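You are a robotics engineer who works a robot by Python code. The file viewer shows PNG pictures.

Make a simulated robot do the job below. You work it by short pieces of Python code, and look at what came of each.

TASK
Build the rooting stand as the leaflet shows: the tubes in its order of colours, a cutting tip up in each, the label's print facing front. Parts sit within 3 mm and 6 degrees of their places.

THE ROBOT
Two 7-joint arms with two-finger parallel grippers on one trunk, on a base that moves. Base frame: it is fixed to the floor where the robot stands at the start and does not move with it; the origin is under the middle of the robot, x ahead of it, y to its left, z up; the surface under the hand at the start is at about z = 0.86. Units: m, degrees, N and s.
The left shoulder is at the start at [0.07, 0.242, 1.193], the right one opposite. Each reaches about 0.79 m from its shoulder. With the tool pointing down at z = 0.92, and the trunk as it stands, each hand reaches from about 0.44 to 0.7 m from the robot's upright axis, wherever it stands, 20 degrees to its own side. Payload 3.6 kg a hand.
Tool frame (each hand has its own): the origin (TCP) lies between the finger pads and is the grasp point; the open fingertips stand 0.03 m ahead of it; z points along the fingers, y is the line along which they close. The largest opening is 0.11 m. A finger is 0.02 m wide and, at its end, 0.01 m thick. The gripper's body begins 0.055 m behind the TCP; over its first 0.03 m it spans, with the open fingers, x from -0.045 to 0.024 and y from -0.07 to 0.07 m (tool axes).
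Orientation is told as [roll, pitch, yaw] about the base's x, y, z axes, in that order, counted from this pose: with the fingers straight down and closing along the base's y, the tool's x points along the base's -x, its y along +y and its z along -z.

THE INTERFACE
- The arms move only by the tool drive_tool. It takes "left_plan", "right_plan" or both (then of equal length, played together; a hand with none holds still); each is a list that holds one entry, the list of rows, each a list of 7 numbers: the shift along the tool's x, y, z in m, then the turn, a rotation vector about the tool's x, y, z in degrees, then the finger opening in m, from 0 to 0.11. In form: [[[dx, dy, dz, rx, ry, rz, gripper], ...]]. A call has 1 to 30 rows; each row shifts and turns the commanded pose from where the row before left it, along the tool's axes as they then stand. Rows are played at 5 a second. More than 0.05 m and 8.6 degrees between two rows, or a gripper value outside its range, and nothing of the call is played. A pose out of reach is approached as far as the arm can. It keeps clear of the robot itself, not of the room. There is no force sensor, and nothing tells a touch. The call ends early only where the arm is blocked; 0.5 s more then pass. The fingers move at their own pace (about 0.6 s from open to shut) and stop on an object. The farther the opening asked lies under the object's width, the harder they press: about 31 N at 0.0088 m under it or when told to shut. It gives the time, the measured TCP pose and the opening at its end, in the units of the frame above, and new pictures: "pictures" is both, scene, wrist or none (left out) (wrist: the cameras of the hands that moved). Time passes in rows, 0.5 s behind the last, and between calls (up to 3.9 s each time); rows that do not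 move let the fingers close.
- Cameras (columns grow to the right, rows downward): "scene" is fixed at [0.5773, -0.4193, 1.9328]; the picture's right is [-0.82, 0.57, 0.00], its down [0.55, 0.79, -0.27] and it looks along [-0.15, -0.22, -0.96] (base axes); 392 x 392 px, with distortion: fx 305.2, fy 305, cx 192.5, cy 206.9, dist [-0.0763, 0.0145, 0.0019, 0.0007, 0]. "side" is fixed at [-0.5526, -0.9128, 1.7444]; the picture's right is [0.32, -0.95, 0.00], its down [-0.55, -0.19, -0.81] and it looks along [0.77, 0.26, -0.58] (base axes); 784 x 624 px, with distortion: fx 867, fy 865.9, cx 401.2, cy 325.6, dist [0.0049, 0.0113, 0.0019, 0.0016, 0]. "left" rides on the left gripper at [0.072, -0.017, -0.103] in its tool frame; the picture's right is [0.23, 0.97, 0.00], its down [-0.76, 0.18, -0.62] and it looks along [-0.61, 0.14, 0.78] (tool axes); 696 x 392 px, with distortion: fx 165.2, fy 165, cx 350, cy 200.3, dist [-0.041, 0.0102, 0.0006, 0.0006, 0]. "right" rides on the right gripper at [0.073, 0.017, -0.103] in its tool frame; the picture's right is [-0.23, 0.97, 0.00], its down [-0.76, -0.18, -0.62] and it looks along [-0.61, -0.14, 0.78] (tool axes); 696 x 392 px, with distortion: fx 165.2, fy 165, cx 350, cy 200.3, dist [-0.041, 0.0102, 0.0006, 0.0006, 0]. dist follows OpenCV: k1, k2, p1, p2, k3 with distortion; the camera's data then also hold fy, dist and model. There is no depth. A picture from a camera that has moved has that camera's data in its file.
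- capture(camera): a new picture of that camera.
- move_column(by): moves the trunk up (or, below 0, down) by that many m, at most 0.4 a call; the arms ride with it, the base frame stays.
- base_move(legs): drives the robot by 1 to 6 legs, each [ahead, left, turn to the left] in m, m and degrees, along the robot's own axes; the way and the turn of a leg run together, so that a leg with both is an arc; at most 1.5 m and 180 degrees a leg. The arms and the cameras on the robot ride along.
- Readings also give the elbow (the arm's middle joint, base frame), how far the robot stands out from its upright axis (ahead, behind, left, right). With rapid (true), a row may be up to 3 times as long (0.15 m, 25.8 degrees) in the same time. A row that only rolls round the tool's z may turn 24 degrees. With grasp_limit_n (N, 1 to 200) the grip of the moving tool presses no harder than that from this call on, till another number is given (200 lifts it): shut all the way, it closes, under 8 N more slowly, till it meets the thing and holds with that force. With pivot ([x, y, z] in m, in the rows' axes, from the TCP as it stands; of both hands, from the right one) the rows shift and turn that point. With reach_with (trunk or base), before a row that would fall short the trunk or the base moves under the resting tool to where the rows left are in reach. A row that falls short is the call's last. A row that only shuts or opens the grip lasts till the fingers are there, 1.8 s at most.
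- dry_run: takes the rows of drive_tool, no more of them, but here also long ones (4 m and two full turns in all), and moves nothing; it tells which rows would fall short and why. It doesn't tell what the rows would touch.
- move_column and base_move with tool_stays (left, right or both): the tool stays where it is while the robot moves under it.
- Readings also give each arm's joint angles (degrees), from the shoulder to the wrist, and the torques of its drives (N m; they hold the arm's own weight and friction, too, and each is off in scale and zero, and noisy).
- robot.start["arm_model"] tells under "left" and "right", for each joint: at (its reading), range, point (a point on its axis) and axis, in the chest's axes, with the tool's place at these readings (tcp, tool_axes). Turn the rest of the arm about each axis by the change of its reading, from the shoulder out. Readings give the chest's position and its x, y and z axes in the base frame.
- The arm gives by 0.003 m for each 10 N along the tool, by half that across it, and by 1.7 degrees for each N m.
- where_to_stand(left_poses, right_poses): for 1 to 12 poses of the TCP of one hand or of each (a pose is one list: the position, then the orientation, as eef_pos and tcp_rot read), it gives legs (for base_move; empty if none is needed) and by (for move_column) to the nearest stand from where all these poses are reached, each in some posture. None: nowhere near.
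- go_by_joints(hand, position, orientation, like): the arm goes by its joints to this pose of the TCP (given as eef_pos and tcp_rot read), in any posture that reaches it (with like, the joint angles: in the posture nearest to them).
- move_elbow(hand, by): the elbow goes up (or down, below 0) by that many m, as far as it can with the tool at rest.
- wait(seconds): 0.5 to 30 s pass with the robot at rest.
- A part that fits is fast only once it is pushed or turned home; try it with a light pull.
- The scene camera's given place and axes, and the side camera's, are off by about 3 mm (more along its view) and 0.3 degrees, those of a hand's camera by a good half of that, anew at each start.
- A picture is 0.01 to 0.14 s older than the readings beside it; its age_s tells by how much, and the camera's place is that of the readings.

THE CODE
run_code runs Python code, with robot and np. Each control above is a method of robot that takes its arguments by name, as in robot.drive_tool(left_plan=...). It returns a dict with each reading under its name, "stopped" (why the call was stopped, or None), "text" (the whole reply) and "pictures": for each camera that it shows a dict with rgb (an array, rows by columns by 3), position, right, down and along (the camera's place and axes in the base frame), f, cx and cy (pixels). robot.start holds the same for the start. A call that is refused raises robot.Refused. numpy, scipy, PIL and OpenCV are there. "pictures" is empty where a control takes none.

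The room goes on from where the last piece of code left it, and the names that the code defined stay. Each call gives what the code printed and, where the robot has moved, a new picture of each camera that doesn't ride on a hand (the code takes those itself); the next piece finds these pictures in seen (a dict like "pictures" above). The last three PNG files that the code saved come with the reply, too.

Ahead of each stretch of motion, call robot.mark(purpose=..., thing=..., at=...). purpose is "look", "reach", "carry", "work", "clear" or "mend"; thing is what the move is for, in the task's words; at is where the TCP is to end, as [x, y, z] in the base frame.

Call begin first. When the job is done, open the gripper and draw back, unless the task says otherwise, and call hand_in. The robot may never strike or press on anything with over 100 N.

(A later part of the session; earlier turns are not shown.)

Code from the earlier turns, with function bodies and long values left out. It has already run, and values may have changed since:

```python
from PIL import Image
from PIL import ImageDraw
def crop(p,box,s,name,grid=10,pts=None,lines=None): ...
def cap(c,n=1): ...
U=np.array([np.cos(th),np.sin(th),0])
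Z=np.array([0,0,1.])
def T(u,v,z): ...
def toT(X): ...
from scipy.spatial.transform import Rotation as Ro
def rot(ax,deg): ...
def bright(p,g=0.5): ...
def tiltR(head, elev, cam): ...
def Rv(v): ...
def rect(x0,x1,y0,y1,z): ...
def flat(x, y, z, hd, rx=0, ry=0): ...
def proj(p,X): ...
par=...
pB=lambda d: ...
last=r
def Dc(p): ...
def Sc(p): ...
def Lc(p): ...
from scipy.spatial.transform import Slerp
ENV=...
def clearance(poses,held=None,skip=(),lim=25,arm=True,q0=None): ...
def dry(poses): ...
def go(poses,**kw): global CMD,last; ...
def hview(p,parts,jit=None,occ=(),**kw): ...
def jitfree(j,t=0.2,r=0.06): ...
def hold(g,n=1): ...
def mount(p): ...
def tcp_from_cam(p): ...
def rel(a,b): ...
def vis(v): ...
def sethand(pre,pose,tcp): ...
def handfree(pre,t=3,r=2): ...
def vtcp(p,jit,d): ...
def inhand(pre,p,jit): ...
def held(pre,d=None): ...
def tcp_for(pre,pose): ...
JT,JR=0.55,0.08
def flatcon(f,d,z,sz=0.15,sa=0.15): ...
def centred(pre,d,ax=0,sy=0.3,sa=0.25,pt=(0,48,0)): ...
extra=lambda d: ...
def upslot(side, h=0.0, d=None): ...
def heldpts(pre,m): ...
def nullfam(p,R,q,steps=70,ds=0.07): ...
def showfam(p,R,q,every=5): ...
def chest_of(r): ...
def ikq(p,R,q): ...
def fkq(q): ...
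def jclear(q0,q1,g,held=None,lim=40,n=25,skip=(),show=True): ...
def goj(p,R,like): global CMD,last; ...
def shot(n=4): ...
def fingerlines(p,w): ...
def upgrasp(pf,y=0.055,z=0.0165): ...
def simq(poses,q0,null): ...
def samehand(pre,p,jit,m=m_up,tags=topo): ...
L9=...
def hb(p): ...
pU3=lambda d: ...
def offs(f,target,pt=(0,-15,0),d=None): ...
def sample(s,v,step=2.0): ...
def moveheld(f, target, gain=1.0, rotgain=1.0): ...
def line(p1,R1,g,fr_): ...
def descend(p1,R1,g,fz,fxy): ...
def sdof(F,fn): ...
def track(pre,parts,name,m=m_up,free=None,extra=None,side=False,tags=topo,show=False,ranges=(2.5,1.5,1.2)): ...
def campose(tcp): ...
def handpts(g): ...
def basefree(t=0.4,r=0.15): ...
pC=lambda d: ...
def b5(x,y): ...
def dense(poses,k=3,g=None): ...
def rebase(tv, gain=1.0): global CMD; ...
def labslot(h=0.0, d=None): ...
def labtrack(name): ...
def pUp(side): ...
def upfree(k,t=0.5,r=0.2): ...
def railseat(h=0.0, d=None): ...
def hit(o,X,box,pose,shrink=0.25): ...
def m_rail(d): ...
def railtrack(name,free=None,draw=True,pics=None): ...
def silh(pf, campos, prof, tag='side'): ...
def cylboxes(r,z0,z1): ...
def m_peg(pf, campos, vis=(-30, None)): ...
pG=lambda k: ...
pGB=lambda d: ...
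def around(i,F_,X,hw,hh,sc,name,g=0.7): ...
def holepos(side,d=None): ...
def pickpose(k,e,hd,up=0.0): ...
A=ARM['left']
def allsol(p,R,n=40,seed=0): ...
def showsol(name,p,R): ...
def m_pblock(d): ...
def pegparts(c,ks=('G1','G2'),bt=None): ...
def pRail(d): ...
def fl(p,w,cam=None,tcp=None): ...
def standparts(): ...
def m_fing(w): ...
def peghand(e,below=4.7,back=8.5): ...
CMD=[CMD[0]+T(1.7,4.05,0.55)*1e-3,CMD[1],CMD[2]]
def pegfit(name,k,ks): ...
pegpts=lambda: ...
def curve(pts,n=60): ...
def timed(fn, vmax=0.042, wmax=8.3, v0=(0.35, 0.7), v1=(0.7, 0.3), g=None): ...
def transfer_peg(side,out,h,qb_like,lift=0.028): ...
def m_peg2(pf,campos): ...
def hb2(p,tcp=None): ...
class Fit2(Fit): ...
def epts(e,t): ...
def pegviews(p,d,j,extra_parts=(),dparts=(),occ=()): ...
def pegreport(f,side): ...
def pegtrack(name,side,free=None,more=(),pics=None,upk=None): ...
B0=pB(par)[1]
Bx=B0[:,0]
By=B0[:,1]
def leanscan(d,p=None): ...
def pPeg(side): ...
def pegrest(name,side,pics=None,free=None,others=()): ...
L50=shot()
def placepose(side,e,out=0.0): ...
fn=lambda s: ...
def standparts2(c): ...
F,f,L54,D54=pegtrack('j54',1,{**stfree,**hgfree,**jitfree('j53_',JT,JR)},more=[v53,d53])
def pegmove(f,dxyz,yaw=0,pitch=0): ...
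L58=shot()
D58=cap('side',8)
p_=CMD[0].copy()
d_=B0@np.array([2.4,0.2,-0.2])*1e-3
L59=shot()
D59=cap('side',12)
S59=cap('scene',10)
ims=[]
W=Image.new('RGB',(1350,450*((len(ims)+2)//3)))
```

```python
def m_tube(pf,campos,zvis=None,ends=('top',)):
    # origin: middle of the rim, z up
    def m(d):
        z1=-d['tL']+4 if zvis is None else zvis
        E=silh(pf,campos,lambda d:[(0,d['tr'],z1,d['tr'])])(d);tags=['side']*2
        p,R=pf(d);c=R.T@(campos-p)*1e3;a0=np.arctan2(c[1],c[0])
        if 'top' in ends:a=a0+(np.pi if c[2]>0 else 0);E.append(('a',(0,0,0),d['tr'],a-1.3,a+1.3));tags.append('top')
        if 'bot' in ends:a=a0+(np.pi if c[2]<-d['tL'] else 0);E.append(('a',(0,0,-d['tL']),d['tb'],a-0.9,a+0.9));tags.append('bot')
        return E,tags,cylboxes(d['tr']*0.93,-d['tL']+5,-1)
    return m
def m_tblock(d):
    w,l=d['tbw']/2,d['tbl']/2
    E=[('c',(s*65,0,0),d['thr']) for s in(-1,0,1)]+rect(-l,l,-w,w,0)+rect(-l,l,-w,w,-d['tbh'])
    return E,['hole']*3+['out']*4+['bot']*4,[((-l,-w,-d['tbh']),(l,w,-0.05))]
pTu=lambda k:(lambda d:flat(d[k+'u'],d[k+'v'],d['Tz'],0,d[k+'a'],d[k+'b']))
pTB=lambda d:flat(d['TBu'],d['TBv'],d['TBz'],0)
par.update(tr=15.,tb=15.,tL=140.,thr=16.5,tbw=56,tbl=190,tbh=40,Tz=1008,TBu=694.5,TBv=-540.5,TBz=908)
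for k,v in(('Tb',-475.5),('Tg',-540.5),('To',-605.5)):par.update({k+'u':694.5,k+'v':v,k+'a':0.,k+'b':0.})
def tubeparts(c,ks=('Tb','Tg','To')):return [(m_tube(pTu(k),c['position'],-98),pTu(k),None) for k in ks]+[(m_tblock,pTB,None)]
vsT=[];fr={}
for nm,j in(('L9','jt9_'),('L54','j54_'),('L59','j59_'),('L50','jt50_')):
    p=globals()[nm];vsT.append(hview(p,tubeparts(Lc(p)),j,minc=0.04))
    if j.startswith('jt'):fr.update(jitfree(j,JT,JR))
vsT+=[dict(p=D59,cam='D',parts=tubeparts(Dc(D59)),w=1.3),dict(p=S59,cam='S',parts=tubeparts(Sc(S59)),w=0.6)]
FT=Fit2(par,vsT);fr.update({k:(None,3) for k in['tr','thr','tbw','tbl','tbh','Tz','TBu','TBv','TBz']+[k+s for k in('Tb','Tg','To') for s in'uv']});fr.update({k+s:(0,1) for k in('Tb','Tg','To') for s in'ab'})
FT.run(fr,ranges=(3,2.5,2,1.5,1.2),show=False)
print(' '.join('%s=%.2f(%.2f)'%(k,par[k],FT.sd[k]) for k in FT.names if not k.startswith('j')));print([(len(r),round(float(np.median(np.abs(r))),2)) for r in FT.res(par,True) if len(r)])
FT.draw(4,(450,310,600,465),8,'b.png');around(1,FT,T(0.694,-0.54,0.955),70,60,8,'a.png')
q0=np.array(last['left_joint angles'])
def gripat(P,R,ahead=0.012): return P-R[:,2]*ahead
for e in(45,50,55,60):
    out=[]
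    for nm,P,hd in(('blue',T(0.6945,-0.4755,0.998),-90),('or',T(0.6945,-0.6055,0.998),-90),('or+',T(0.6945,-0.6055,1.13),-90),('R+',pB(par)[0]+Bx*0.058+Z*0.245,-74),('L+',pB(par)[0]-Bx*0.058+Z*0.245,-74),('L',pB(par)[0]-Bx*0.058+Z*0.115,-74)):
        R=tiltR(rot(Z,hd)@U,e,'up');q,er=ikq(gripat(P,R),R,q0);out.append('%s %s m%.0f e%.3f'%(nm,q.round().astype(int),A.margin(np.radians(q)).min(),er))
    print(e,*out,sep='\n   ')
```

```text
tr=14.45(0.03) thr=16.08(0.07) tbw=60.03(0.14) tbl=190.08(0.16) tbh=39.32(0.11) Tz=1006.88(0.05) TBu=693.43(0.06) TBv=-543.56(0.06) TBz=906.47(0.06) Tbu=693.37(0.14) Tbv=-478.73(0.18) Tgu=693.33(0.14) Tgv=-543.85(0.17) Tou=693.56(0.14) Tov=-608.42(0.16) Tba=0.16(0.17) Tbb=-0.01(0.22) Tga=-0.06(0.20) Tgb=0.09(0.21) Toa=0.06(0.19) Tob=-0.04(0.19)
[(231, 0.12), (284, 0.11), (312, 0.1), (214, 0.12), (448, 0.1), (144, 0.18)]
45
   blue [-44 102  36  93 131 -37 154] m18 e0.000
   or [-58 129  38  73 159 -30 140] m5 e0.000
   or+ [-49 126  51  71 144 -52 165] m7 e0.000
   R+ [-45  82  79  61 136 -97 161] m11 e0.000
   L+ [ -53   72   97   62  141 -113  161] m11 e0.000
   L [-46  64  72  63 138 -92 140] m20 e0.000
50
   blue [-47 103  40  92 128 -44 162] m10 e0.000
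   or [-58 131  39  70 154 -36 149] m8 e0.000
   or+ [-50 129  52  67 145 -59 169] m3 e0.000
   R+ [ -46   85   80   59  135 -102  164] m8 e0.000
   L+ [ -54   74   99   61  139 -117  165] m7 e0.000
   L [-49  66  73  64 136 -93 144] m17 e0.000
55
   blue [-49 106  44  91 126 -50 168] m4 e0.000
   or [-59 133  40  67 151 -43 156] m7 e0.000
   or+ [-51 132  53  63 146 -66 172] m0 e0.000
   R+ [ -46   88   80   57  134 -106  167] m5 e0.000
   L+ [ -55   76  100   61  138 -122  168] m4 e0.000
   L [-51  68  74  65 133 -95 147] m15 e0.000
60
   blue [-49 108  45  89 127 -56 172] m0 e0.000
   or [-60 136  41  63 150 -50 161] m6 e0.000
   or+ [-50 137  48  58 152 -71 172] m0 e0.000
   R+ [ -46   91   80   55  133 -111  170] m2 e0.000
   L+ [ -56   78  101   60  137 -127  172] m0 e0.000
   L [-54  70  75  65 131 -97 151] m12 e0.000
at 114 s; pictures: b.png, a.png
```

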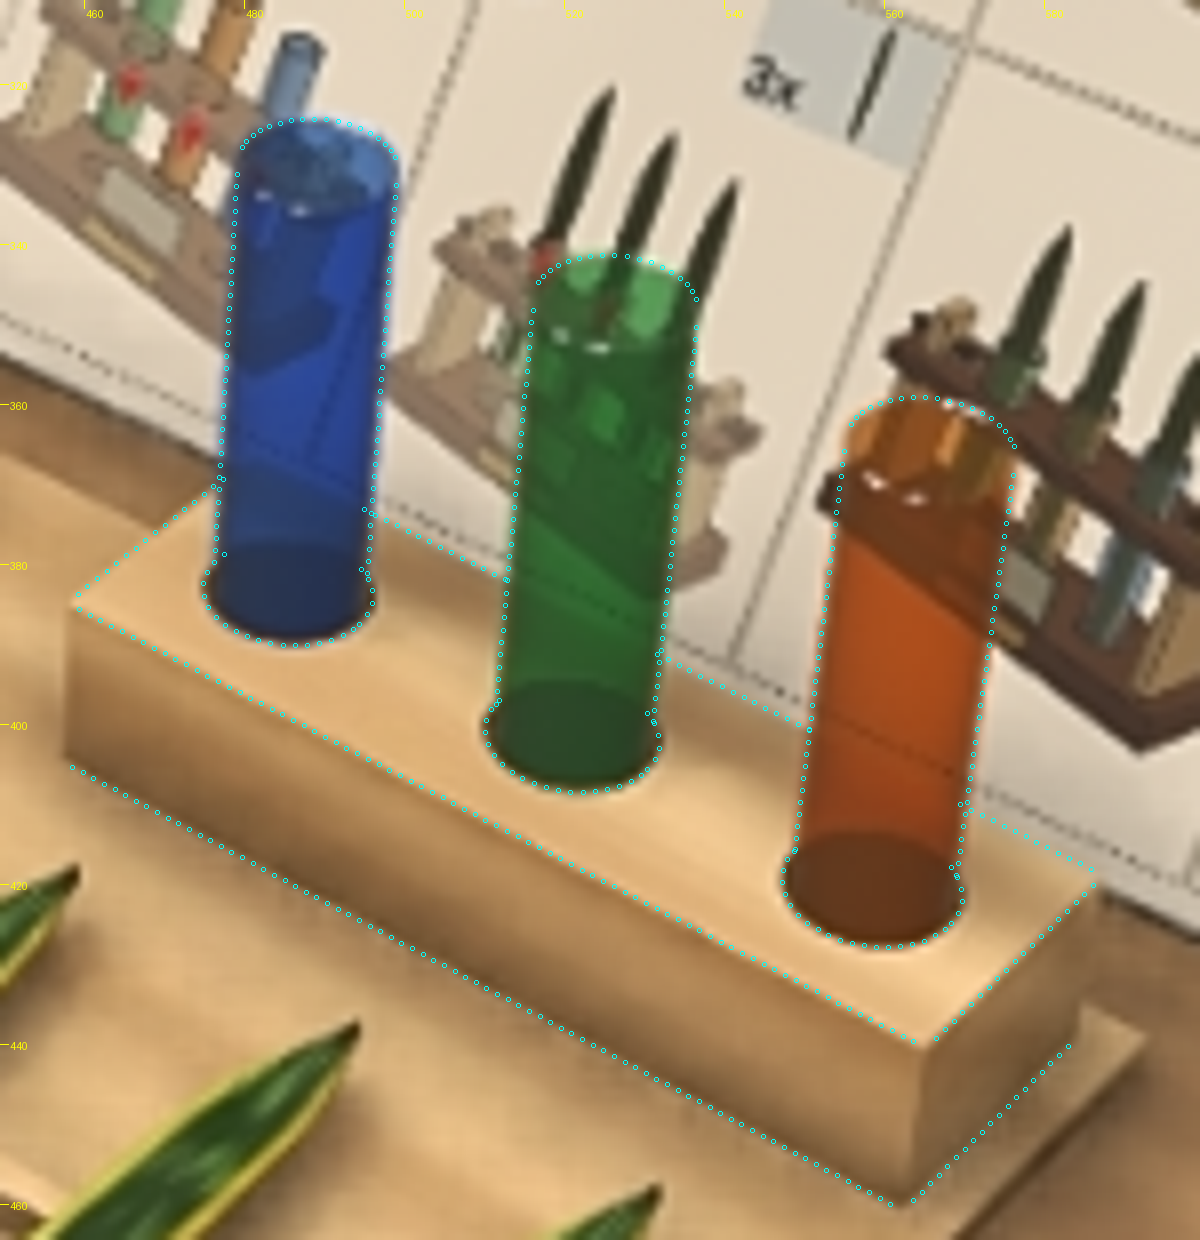

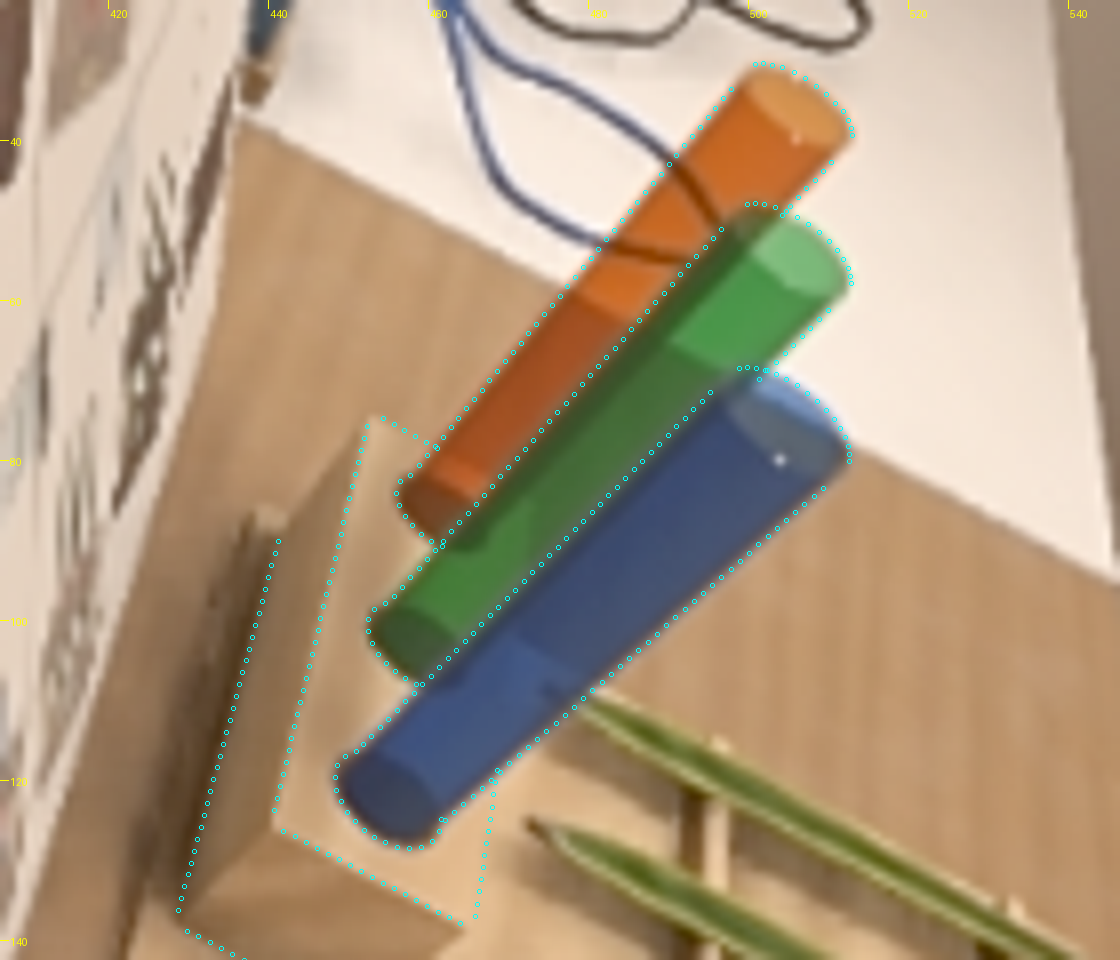

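```python
def bestq(p,R,q,it=60):
    ch=chest_of(last);qq=np.radians(q);best=None
    for i in range(12):
        qq,e=A.ik(ch[1].T@(p-ch[0]),ch[1].T@R,qq,it=12,null=0.1 if i else 0)
        if e<1e-3 and (best is None or A.margin(qq).min()>best[0]):best=(A.margin(qq).min(),np.degrees(qq))
    return best or (-1,np.degrees(qq))
for e in(42,48,54):
    for nm,Ps,hds in(('pick',[T(0.6934,-0.4787,0.997),T(0.6934,-0.6084,0.997),T(0.6934,-0.6084,1.06)],(-90,-105,-120,-135)),('place',[pB(par)[0]+Bx*0.058+Z*0.245,pB(par)[0]-Bx*0.058+Z*0.245,pB(par)[0]-Bx*0.058+Z*0.115],(-74,-85,-95))):
        for hd in hds:
            R=tiltR(rot(Z,hd)@U,e,'up');print(e,nm,hd,*['%s m%.0f'%(b[1].round().astype(int),b[0]) for b in[bestq(gripat(P,R),R,q0) for P in Ps]])
```

```text
42 pick -90 [-40 103  29  94 138 -32 146] m26 [-62 126  44  73 155 -28 140] m4 [-53 126  42  75 151 -35 150] m13
42 pick -105 [-53 105  42  82 160 -49 124] m4 [-66 127  58  60 164 -50 125] m-1 [-66 126  61  61 162 -57 136] m0
42 pick -120 [-66 109  61  68 164 -71 116] m-1 [-66 130  71  46 164 -73 120] m-1 [-66 132  76  43 164 -82 128] m-1
42 pick -135 [-66 116  70  53 164 -94 113] m-1 [ -66  147  120    2  146 -122  109] m-1 [ -66  147  102   10  164 -119  126] m-1
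42 place -74 [-44  81  78  62 137 -94 159] m13 [ -52   71   96   62  142 -111  159] m13 [-34  62  71  63 134 -98 143] m29
42 place -85 [ -10   87   45   47  149 -107  149] m15 [ -37   78   89   47  149 -130  157] m15 [ -17   67   65   48  136 -118  140] m28
42 place -95 [ -61   99   87   24  164 -122  139] m-1 [ -13   88   64   27  158 -146  151] m6 [   7   74   51   29  137 -134  134] m27
48 pick -90 [-34 110  20  92 141 -33 149] m23 [-59 131  38  71 156 -33 146] m7 [-53 129  43  71 149 -43 158] m13
48 pick -105 [-50 108  39  82 155 -52 132] m9 [-66 131  53  58 164 -54 131] m-1 [-63 130  57  58 161 -61 141] m3
48 pick -120 [-65 111  56  69 164 -71 121] m-1 [-66 134  67  44 164 -76 124] m-1 [-66 135  72  40 164 -85 132] m-1
48 pick -135 [-66 117  66  56 164 -91 115] m-1 [ -66  140   84   26  164 -101  120] m-1 [ -66  146   95   14  164 -115  127] m-1
48 place -74 [ -45   84   80   60  136 -100  163] m9 [ -54   73   98   61  140 -116  163] m9 [-37  64  71  64 131 -99 147] m25
48 place -85 [ -40   90   71   46  148 -109  151] m16 [ -49   79   96   49  148 -130  157] m15 [ -21   68   65   51  134 -117  142] m30
48 place -95 [ -49  101   71   26  164 -121  139] m0 [ -17   88   70   32  154 -147  154] m10 [  -5   74   52   37  139 -129  134] m25
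54 pick -90 [-33 115  17  91 143 -37 153] m19 [-59 133  40  67 152 -41 155] m7 [-53 133  43  67 149 -50 162] m10
54 pick -105 [-47 111  36  81 151 -55 138] m13 [-66 134  52  55 162 -58 138] m-1 [-62 133  54  55 160 -67 146] m4
54 pick -120 [-59 114  48  71 162 -71 125] m2 [-66 137  63  41 164 -78 127] m-1 [-66 138  68  37 164 -88 135] m-1
54 pick -135 [-66 119  61  58 164 -89 117] m-1 [ -66  147  112    2  140 -117  109] m-1 [ -66  147   89   15  164 -114  128] m-1
54 place -74 [ -46   87   80   58  134 -105  167] m5 [ -55   75  100   61  138 -121  168] m4 [-43  67  72  65 130 -99 149] m23
54 place -85 [ -34   93   64   45  146 -112  154] m18 [ -50   81   98   50  145 -133  161] m11 [ -30   71   66   54  134 -112  142] m30
54 place -95 [ -46  102   67   28  160 -121  141] m4 [ -20   88   72   36  150 -147  157] m14 [ -13   75   54   42  137 -125  136] m27
at 114 s; pictures: none, as the robot has not moved
```

```python
ENV.pop('tubes',None);ENV.pop('pegs',None)
ENV['pegR']=(((-25,-5,-5),(25,5,5)),(holepos(1),B0))
for k in('Tb','Tg','To'):ENV[k]=(((-14.5,-14.5,-140),(14.5,14.5,0)),pTu(k)(par))
ET=50
def tubepick(k,hd):
    R=tiltR(rot(Z,hd)@U,ET,'up');return pTu(k)(par)[0]-Z*0.006-R[:,2]*0.012,R
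q0=np.array(last['left_joint angles'])
pp,Rp=tubepick('Tb',-88)
pa=CMD[0]-Bx*0.010+Z*0.045-By*0.012
psA=[(CMD[0]-Bx*0.006+Z*0.002,CMD[1],0.0),(CMD[0]-Bx*0.011+Z*0.018,CMD[1],0.052),(pa,CMD[1],0.052)]
cv=curve([pa,pa+Z*0.03-By*0.05,T(0.72,-0.33,1.08),pp-Rp[:,2]*0.06,pp]);sl_=Slerp([0,1],Ro.from_matrix([CMD[1],Rp]))
fn=lambda s:(cv(s),sl_(min(1,s/0.8)).as_matrix())
ps=timed(fn,vmax=0.04,v0=(0.7,),v1=(0.7,0.45,0.2),g=0.052)
for p,R,g in ps:print((toT(p)*1e3).round(0))
clearance(dense(psA+ps),lim=28);print([simq(psA+ps,q0,nl) for nl in(0,0.03)]);r=dry(psA+ps)
```

```text
[ 816. -219. 1062.]
[ 788. -241. 1073.]
[ 765. -269. 1077.]
[ 745. -300. 1077.]
[ 728. -333. 1074.]
[ 714. -367. 1068.]
[ 703. -401. 1059.]
[ 696. -434. 1043.]
[ 693. -454. 1027.]
[ 693. -466. 1016.]
[ 693. -471. 1010.]
rows 42 near: {('body', 'rail'): (23.0, 0), ('fing', 'upRt'): (10.7, 0), ('fing', 'rail'): (7.6, 0), ('fing', 'pegR'): (0.9, 0), ('fing', 'Tb'): (10.1, 34)}
 min margin 0, max err 0.0098, end q [-30. 113.  14.  93. 142. -32. 152.]
[(array([-58., 101.,  55.,  93., 121., -47., 170.]), 0, np.float64(0.0055), array([ 0.58, -0.09,  1.21])), (array([-45., 104.,  39.,  93., 125., -43., 167.]), 0, np.float64(0.007), array([ 0.58, -0.09,  1.23]))]
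dry: every row is in reach
at 114 s; pictures: scene, side
```

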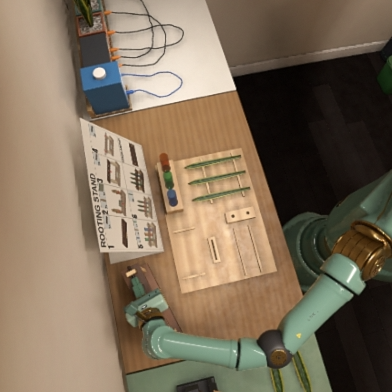

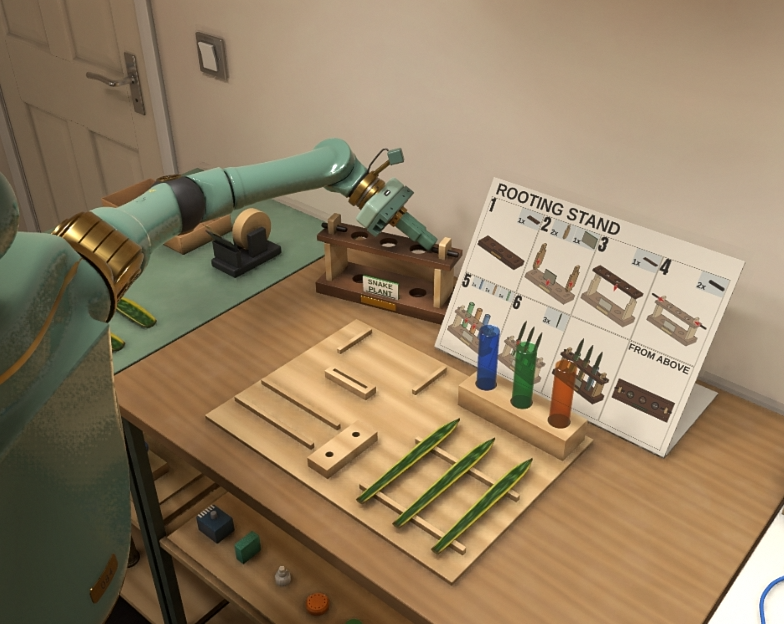

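```python
ET=48
for P in [(0.85,-0.21,1.0),(0.85,-0.21,1.12),(0.82,-0.10,1.12),(0.76,-0.22,1.12),(0.78,-0.27,1.07),(0.73,-0.33,1.07),(0.72,-0.36,1.11),(0.70,-0.43,1.06),(0.6934,-0.4787,1.0),(0.6934,-0.4787,1.06),(0.6934,-0.5438,1.0),(0.6934,-0.5438,1.06),(0.6934,-0.6084,1.0),(0.6934,-0.6084,1.06),(0.73,-0.54,1.08),(0.65,-0.54,1.08)]:
    s=''
    for hd in(-82,-88,-94,-100,-106,-112):
        R=tiltR(rot(Z,hd)@U,ET,'up');b=bestq(gripat(T(*P),R),R,q0);s+=' %d:%3.0f(j%d)'%(hd,b[0],A.margin(np.radians(b[1])).argmin()+1)
    print(P,s)
```

```text
(0.85, -0.21, 1.0)  -82: 30(j7) -88: 30(j5) -94: -1(j1) -100: -1(j1) -106: -1(j1) -112: -1(j1)
(0.85, -0.21, 1.12)  -82: 19(j7) -88: 12(j5) -94:  0(j5) -100: -1(j1) -106: -1(j5) -112: -1(j5)
(0.82, -0.1, 1.12)  -82: 15(j7) -88: 16(j5) -94: 12(j5) -100: -1(j5) -106: -1(j5) -112: -1(j5)
(0.76, -0.22, 1.12)  -82:  2(j7) -88:  7(j7) -94: 10(j7) -100: 12(j5) -106:  7(j5) -112:  1(j5)
(0.78, -0.27, 1.07)  -82: 10(j7) -88: 16(j7) -94: 20(j5) -100: 18(j5) -106: 11(j5) -112:  0(j5)
(0.73, -0.33, 1.07)  -82: -1(j7) -88:  6(j7) -94: 13(j7) -100: 19(j7) -106: 18(j5) -112: 12(j5)
(0.72, -0.36, 1.11)  -82: -1(j7) -88: -1(j7) -94:  5(j7) -100: 12(j7) -106: 15(j5) -112:  9(j5)
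(0.7, -0.43, 1.06)  -82: -1(j7) -88:  0(j7) -94: 12(j7) -100: 21(j5) -106: 17(j5) -112:  8(j5)
(0.6934, -0.4787, 1.0)  -82: 18(j7) -88: 21(j7) -94: 24(j7) -100: 14(j5) -106:  8(j5) -112:  3(j5)
(0.6934, -0.4787, 1.06)  -82: 13(j7) -88: 15(j7) -94: 19(j7) -100: 20(j7) -106: 11(j5) -112:  5(j5)
(0.6934, -0.5438, 1.0)  -82: 15(j7) -88: 19(j1) -94: 14(j1) -100:  9(j1) -106:  4(j5) -112:  0(j1)
(0.6934, -0.5438, 1.06)  -82: 10(j7) -88: 14(j7) -94: 18(j7) -100: 12(j5) -106:  7(j5) -112:  3(j5)
(0.6934, -0.6084, 1.0)  -82: 12(j7) -88:  8(j1) -94:  4(j1) -100:  0(j5) -106: -1(j1) -112: -1(j1)
(0.6934, -0.6084, 1.06)  -82:  7(j7) -88: 12(j7) -94: 11(j5) -100:  6(j1) -106:  2(j1) -112: -1(j1)
(0.73, -0.54, 1.08)  -82: 10(j7) -88: 15(j7) -94: 12(j5) -100:  8(j5) -106:  4(j5) -112:  0(j5)
(0.65, -0.54, 1.08)  -82:  8(j7) -88: 11(j7) -94: 14(j7) -100: 17(j5) -106: 15(j5) -112:  8(j5)
at 114 s; pictures: none, as the robot has not moved
```

```python
ET=49
HDP={'Tb':-95,'Tg':-91,'To':-86};HDS=-87
def tR(hd,e=None):return tiltR(rot(Z,hd)@U,ET if e is None else e,'up')
def tubepick(k):
    R=tR(HDP[k]);return pTu(k)(par)[0]-Z*0.006-R[:,2]*0.012,R
from scipy.interpolate import PchipInterpolator as Pch
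pp,Rp=tubepick('Tb')
cv=curve([pa,pa+Z*0.02-By*0.05,T(0.735,-0.33,1.065),pp-Rp[:,2]*0.05,pp])
hf=Pch([0,0.25,0.55,0.8,1],[-74.1,-88,-100,-97,-95]);ef=Pch([0,0.3,0.8,1],[32,37,48,49])
R00=CMD[1]@tR(-74.1,32).T
fn=lambda s:(cv(s),Rv(Ro.from_matrix(R00).as_rotvec()*(1-s))@tR(float(hf(s)),float(ef(s))))
ps=timed(fn,vmax=0.04,v0=(0.7,),v1=(0.7,0.45,0.2),g=0.052)
clearance(dense(psA+ps),lim=28);print([simq(psA+ps,q0,nl) for nl in(0,0.03)]);r=dry(psA+ps)
```

```text
rows 42 near: {('body', 'rail'): (23.0, 0), ('fing', 'upRt'): (10.7, 0), ('fing', 'rail'): (7.6, 0), ('fing', 'pegR'): (0.9, 0), ('fing', 'Tb'): (8.6, 34)}
 min margin 19, max err 0.0000, end q [-38. 109.  26.  89. 145. -41. 145.]
[(array([-52., 103.,  47.,  89., 135., -47., 153.]), 14, np.float64(0.0002), array([ 0.58, -0.09,  1.22])), (array([-42., 107.,  32.,  89., 141., -43., 148.]), 20, np.float64(0.0), array([ 0.58, -0.1 ,  1.24]))]
dry: every row is in reach
at 114 s; pictures: scene, side
```

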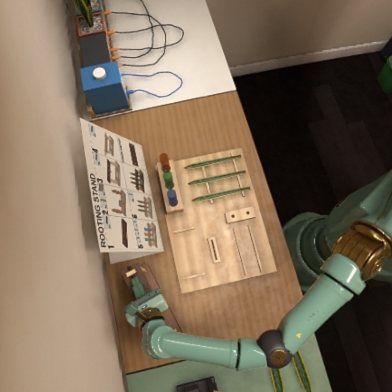

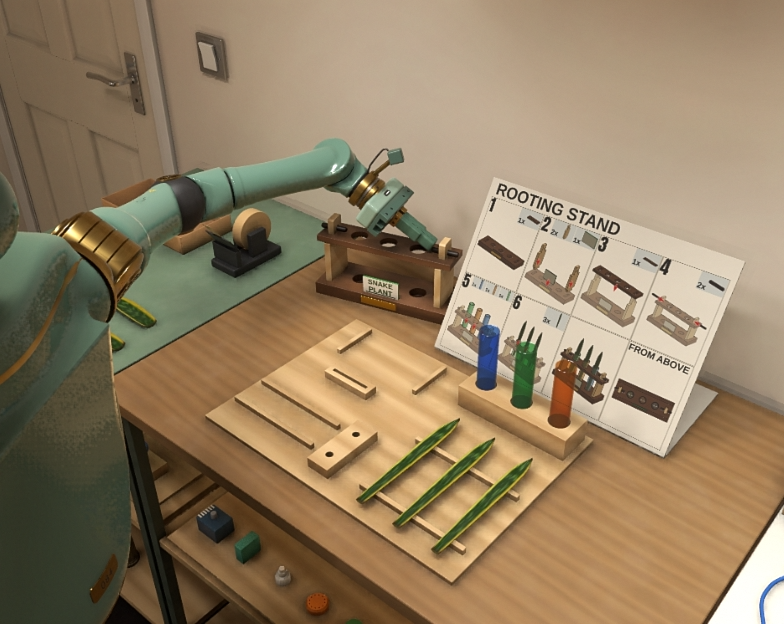

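```python
robot.mark(purpose='clear',thing='peg',at=[float(x) for x in pa])
go(psA)
L60=shot();D60=cap('side',8)
cv=curve([pa,pa+Z*0.02-By*0.05,T(0.735,-0.33,1.065),pp-Rp[:,2]*0.055,pp-Rp[:,2]*0.012])
ps=timed(fn,vmax=0.04,v0=(0.7,),v1=(0.7,0.45,0.2),g=0.052)
robot.mark(purpose='reach',thing='blue tube',at=[float(x) for x in pp])
go(ps)
def tubefit(name,k,ks,pics=None):
    p,d=pics or (shot(),cap('side',6));j=name+'_';H=hb2(p)
    v=hview(p,tubeparts(Lc(p),ks),j,minc=0.04);v['occ']=H[:3]+H[4:];F=Fit2(par,[v]);F.run(jitfree(j,JT,JR),ranges=(2.5,1.5,1.2),show=True);tv=vtcp(p,j,par)
    o=tv[1].T@(pTu(k)(par)[0]-tv[0])*1e3;c=tv[0]+tv[1]@np.array([-9.6,0,30.3])*1e-3
    print('seen-cmd',(toT(tv[0]-CMD[0])*1e3).round(2),'rim centre in tool',o.round(2),'corner under rim %.2f'%(par['Tz']-c[2]*1e3))
    F.draw(0,(270,70,430,230),7,'a.png',g=0.7);uv=proj(Dc(d),pTu(k)(par)[0][None])[0].astype(int);crop(d,(uv[0]-60,uv[1]-50,uv[0]+50,uv[1]+50),9,'b.png')
    return p,d,tv
L61,D61,tv=tubefit('j61','Tb',('Tb','Tg','To'))
print('wanted',Rp.T@(pTu('Tb')(par)[0]-pp)*1e3)
crop(bright(L61,0.8),(0,0,330,260),4,'c.png')
```

```text
t=115.4 stopped: None | tcpT [ 837.  -209.3 1049.8] err [-0.5  1.1 -0.5] [-0.08 -0.08  0.14] w 0.0522 q [-35.2, 69.2, 60.2, 69.8, 138.5, -73.7, 141.4] tq [2.16, 19.25, 8.98, 2.51, 0.78, 0.58, 0.02] el [0.51 0.03 1.12] chest z 1.1924
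t=117.8 stopped: None | tcpT [ 696.  -462.6 1017.5] err [ 1.2  0.5 -1.5] [ 0.11  0.14 -0.23] w 0.0522 q [-49.3, 102.2, 44.4, 89.6, 135.5, -48.8, 152.7] tq [7.58, 10.14, 9.74, 0.18, 0.3, 0.55, 0.05] el [ 0.58 -0.08  1.22] chest z 1.1963
j61_0=2.60(0.17) j61_1=-0.48(0.16) j61_2=1.45(0.16) j61_3=0.01(0.05) j61_4=0.24(0.05) j61_5=-0.03(0.04)
views: [(391, 0.19)]
seen-cmd [-1.29  0.52 -2.69] rim centre in tool [ 6.02 -1.5  17.69] corner under rim 19.75
wanted [3.9364 0.     7.4717]
at 118 s; pictures: scene, side, a.png, b.png, c.png
```

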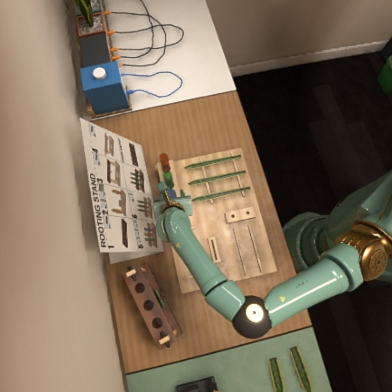

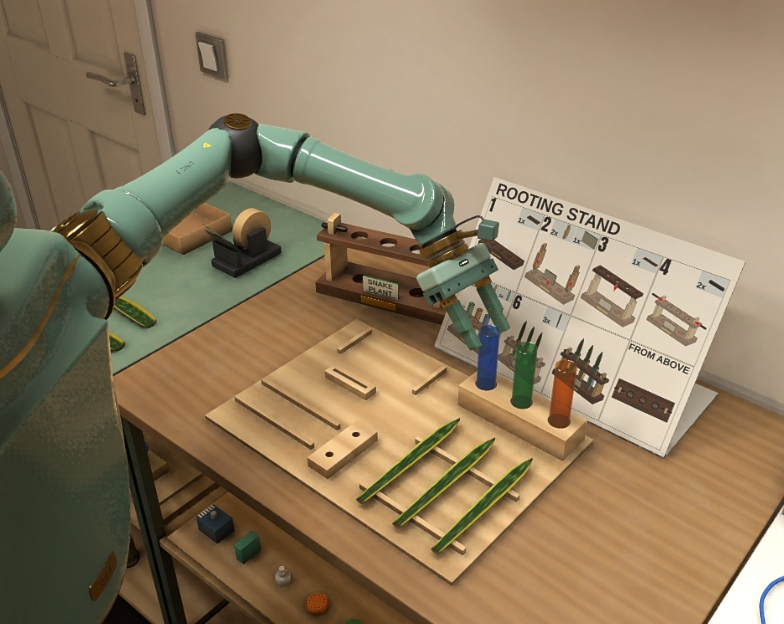

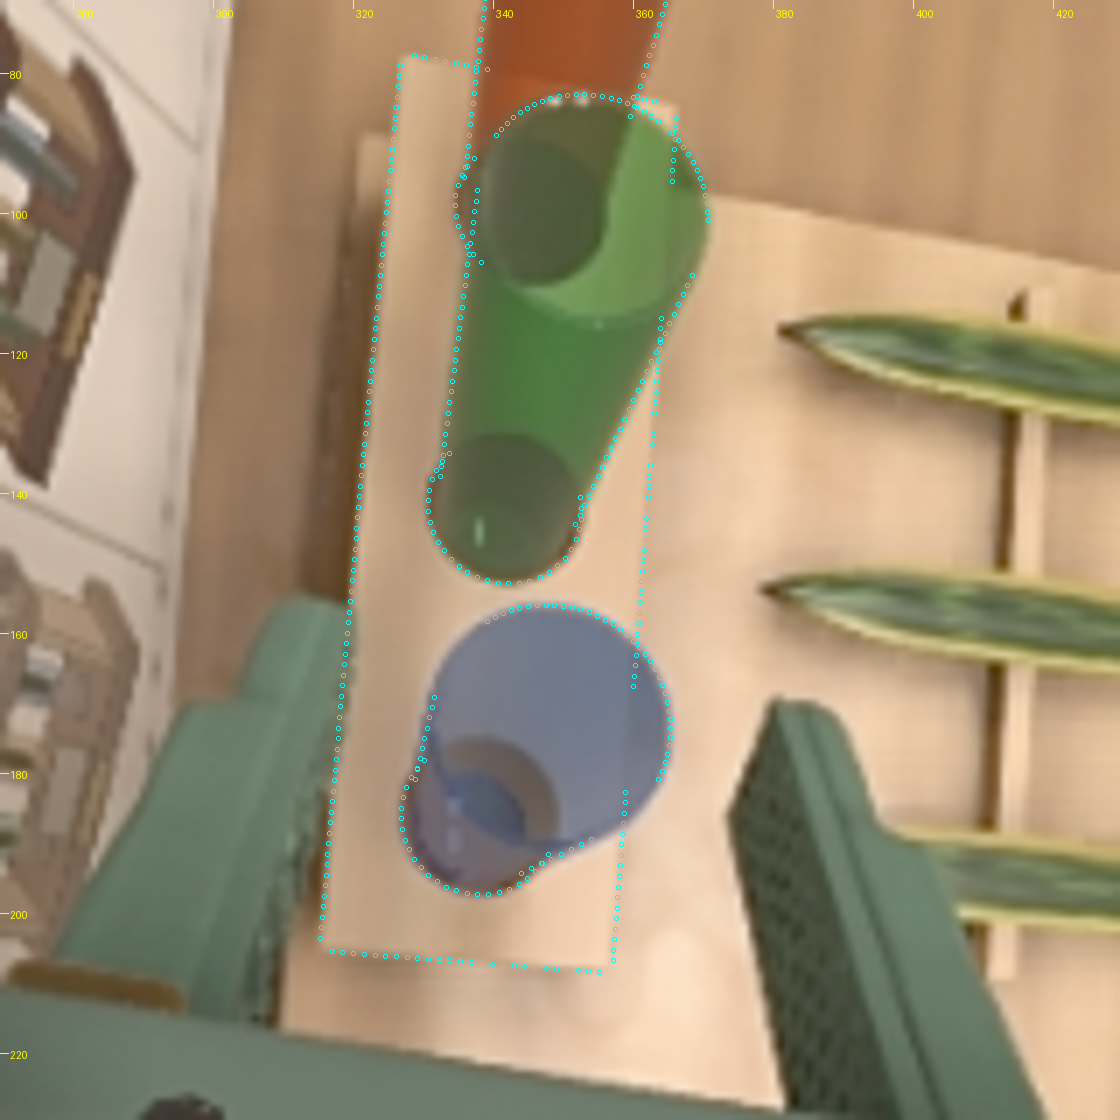

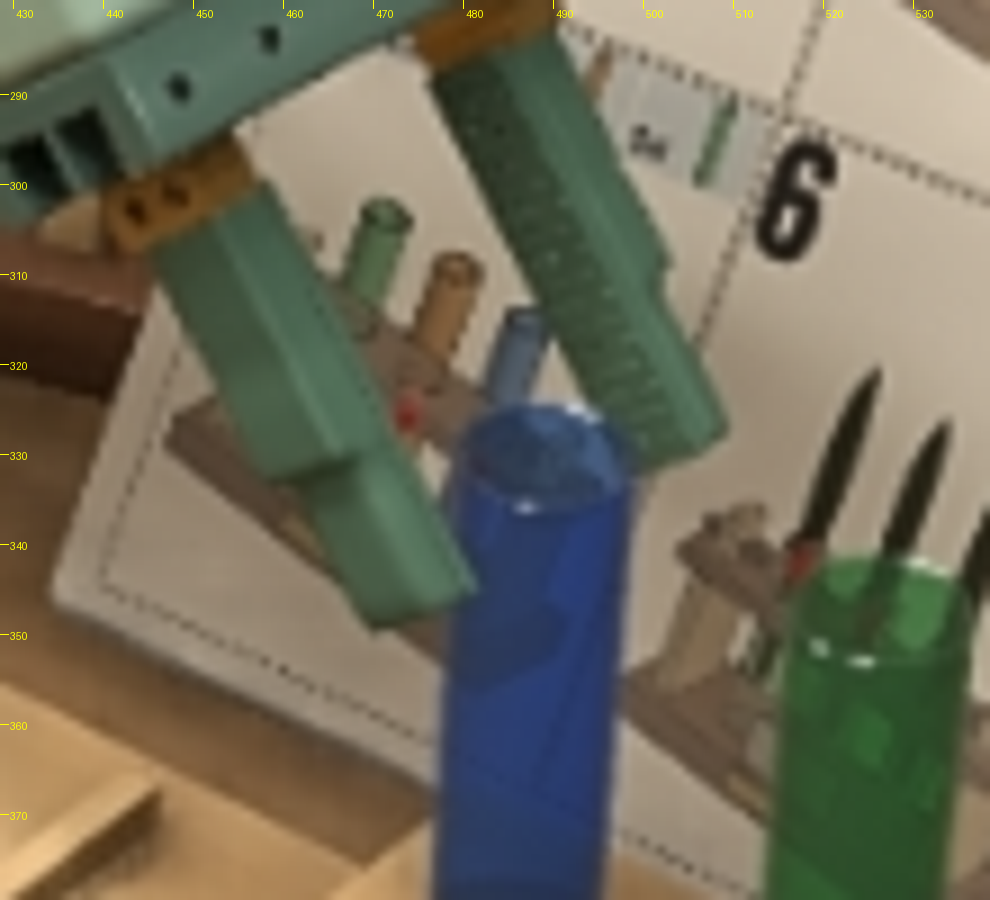

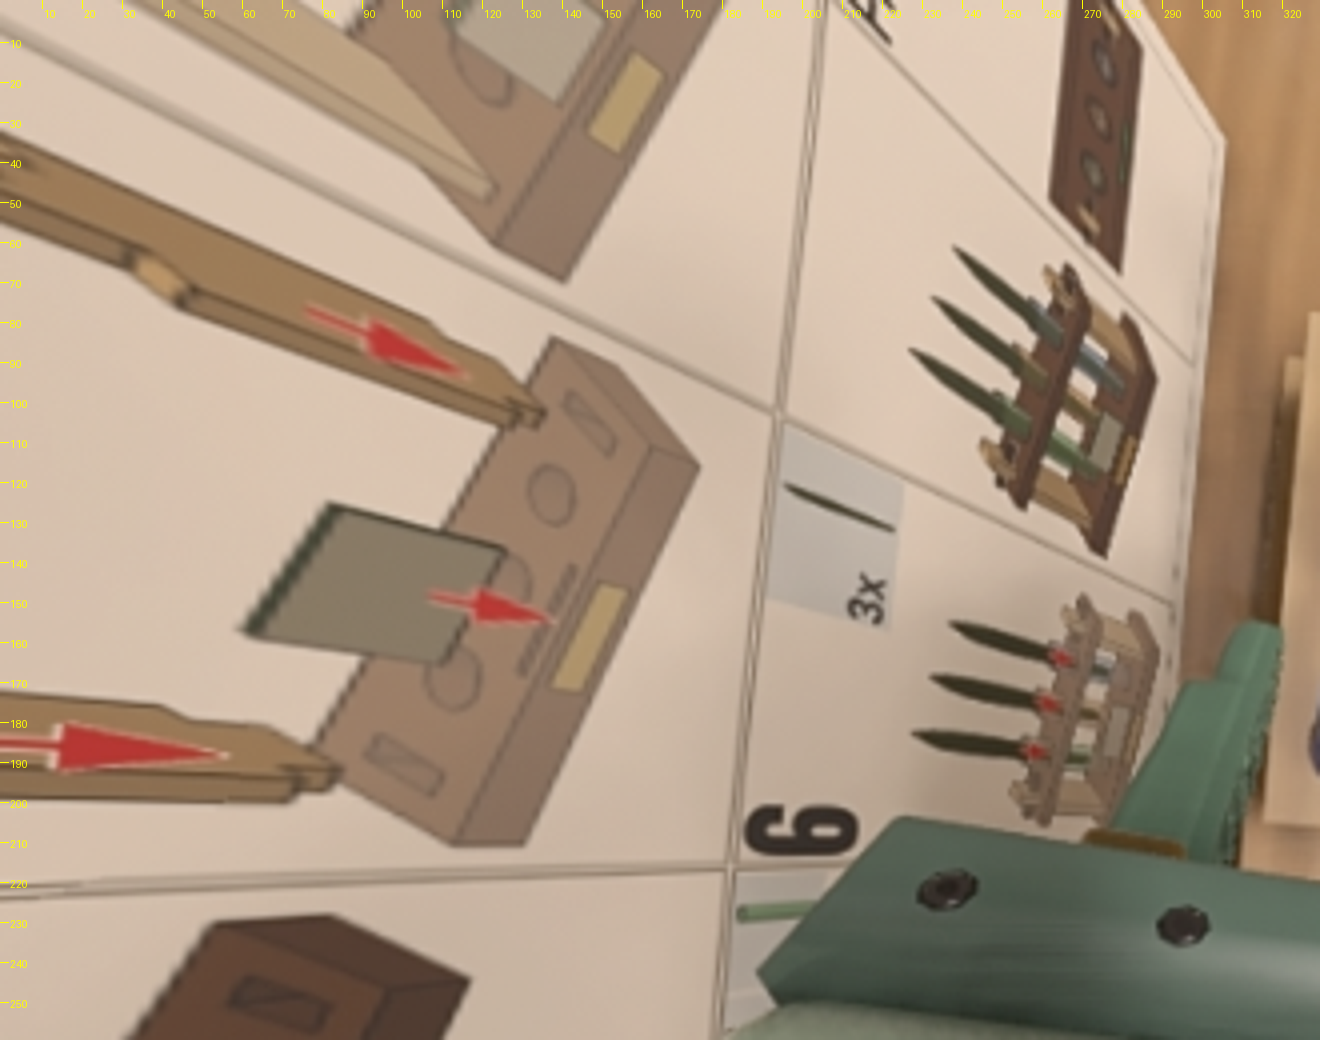

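```python
def tview(p,j,ks):
    H=hb2(p);v=hview(p,tubeparts(Lc(p),ks),j,minc=0.04);v['occ']=H[:3]+H[4:];return v
ALL=('Tb','Tg','To')
vsT=[tview(L9,'jt9_',ALL),tview(L54,'jt54_',ALL),tview(L59,'jt59_',ALL),tview(L50,'jt50_',ALL),tview(L60,'jt60_',ALL),tview(L61,'j61_',ALL),dict(p=D59,cam='D',parts=tubeparts(Dc(D59)),w=1.3),dict(p=S59,cam='S',parts=tubeparts(Sc(S59)),w=0.6)]
fr={}
for v in vsT[:6]:fr.update(jitfree(v['jit'],JT,JR))
fr.update({k:(None,3) for k in['tr','thr','tbw','tbl','tbh','Tz','TBu','TBv','TBz']+[k+s for k in ALL for s in'uv']});fr.update({k+s:(0,1) for k in ALL for s in'ab'})
FT=Fit2(par,vsT);FT.run(fr,ranges=(2,1.5,1.2),show=False)
print(' '.join('%s=%.2f(%.2f)'%(k,par[k],FT.sd[k]) for k in FT.names if not k.startswith('j')));print([(len(r),round(float(np.median(np.abs(r))),2)) for r in FT.res(par,True) if len(r)])
for v in vsT[:6]:print(v['jit'],[round(par[v['jit']+str(i)],2) for i in range(6)])
Lx=shot();print(np.array(Lx['position'])-L61['position'],np.abs(Lx['rgb'].astype(int)-L61['rgb']).mean())
tv=vtcp(L61,'j61_',par);print('seen-cmd',toT(tv[0]-CMD[0])*1e3,toT(np.degrees(Ro.from_matrix(tv[1]@CMD[1].T).as_rotvec())),'rim',tv[1].T@(pTu('Tb')(par)[0]-tv[0])*1e3)
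crop(D61,(440,280,540,370),10,'b.png',lines=fl(L61,L61['w'],Dc(D61),tv))
```

```text
tr=14.53(0.03) thr=16.18(0.06) tbw=59.91(0.12) tbl=190.10(0.14) tbh=39.42(0.10) Tz=1006.27(0.14) TBu=694.10(0.14) TBv=-543.20(0.09) TBz=905.84(0.14) Tbu=693.91(0.16) Tbv=-478.42(0.15) Tgu=693.90(0.16) Tgv=-543.43(0.15) Tou=694.00(0.17) Tov=-608.26(0.15) Tba=0.26(0.14) Tbb=0.13(0.18) Tga=-0.01(0.14) Tgb=0.08(0.18) Toa=0.07(0.13) Tob=0.03(0.16)
[(231, 0.14), (284, 0.1), (313, 0.09), (215, 0.12), (262, 0.1), (389, 0.15), (447, 0.09), (144, 0.1)]
jt9_ [np.float64(1.26), np.float64(0.3), np.float64(-0.32), np.float64(-0.02), np.float64(0.15), np.float64(-0.01)]
jt54_ [np.float64(-0.08), np.float64(0.5), np.float64(0.38), np.float64(-0.04), np.float64(-0.04), np.float64(0.07)]
jt59_ [np.float64(-0.19), np.float64(-0.03), np.float64(0.15), np.float64(-0.05), np.float64(-0.02), np.float64(0.02)]
jt50_ [np.float64(0.49), np.float64(0.59), np.float64(0.03), np.float64(-0.1), np.float64(0.05), np.float64(0.05)]
jt60_ [np.float64(0.68), np.float64(-0.12), np.float64(-0.16), np.float64(-0.02), np.float64(0.08), np.float64(0.04)]
j61_ [np.float64(2.13), np.float64(-0.19), np.float64(1.59), np.float64(-0.03), np.float64(0.19), np.float64(-0.03)]
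[0. 0. 0.] 6.5442812182344205
seen-cmd [-0.7697  0.9379 -2.9291] [ 0.1417  0.4264 -0.3092] rim [ 5.8776 -1.5296 18.0257]
at 118 s; pictures: b.png
```

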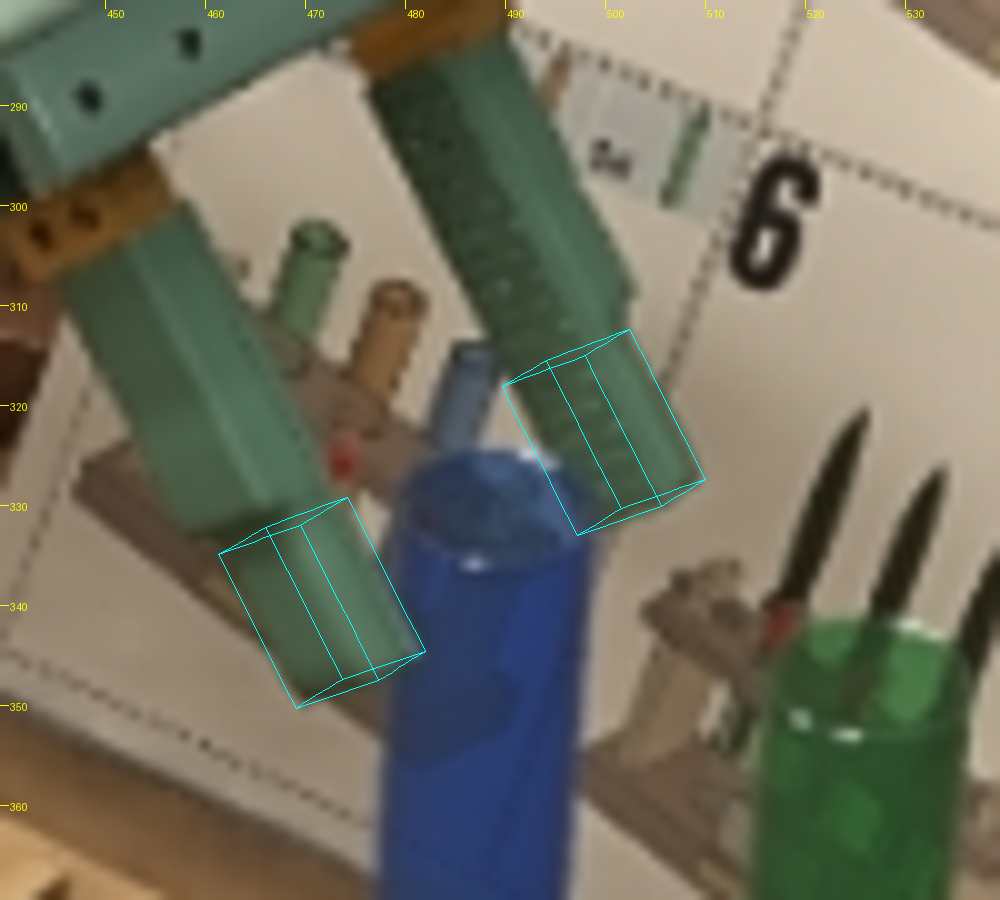

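```python
L62,D62,tv=tubefit('j62','Tb',ALL)
print(L62['rgb'].mean((0,1)),L61['rgb'].mean((0,1)),Lx['rgb'].mean((0,1)))
crop(D62,(440,280,540,370),10,'b.png',lines=fl(L62,L62['w'],Dc(D62),tv))
dd=np.abs(L62['rgb'].astype(float)/L62['rgb'].mean()-L61['rgb']/L61['rgb'].mean()).mean(2);Image.fromarray(np.clip(dd*900,0,255).astype(np.uint8)).resize((1392,784)).save('c.png')
```

```text
j62_0=2.14(0.16) j62_1=-0.19(0.16) j62_2=1.59(0.15) j62_3=-0.03(0.04) j62_4=0.19(0.05) j62_5=-0.03(0.04)
views: [(390, 0.16)]
seen-cmd [-0.77  0.94 -2.94] rim centre in tool [ 5.88 -1.53 18.02] corner under rim 19.41
[124.9121 108.3196  86.1221] [127.7053 110.7813  88.1331] [135.2247 117.4426  93.5849]
at 118 s; pictures: a.png, b.png, c.png
```

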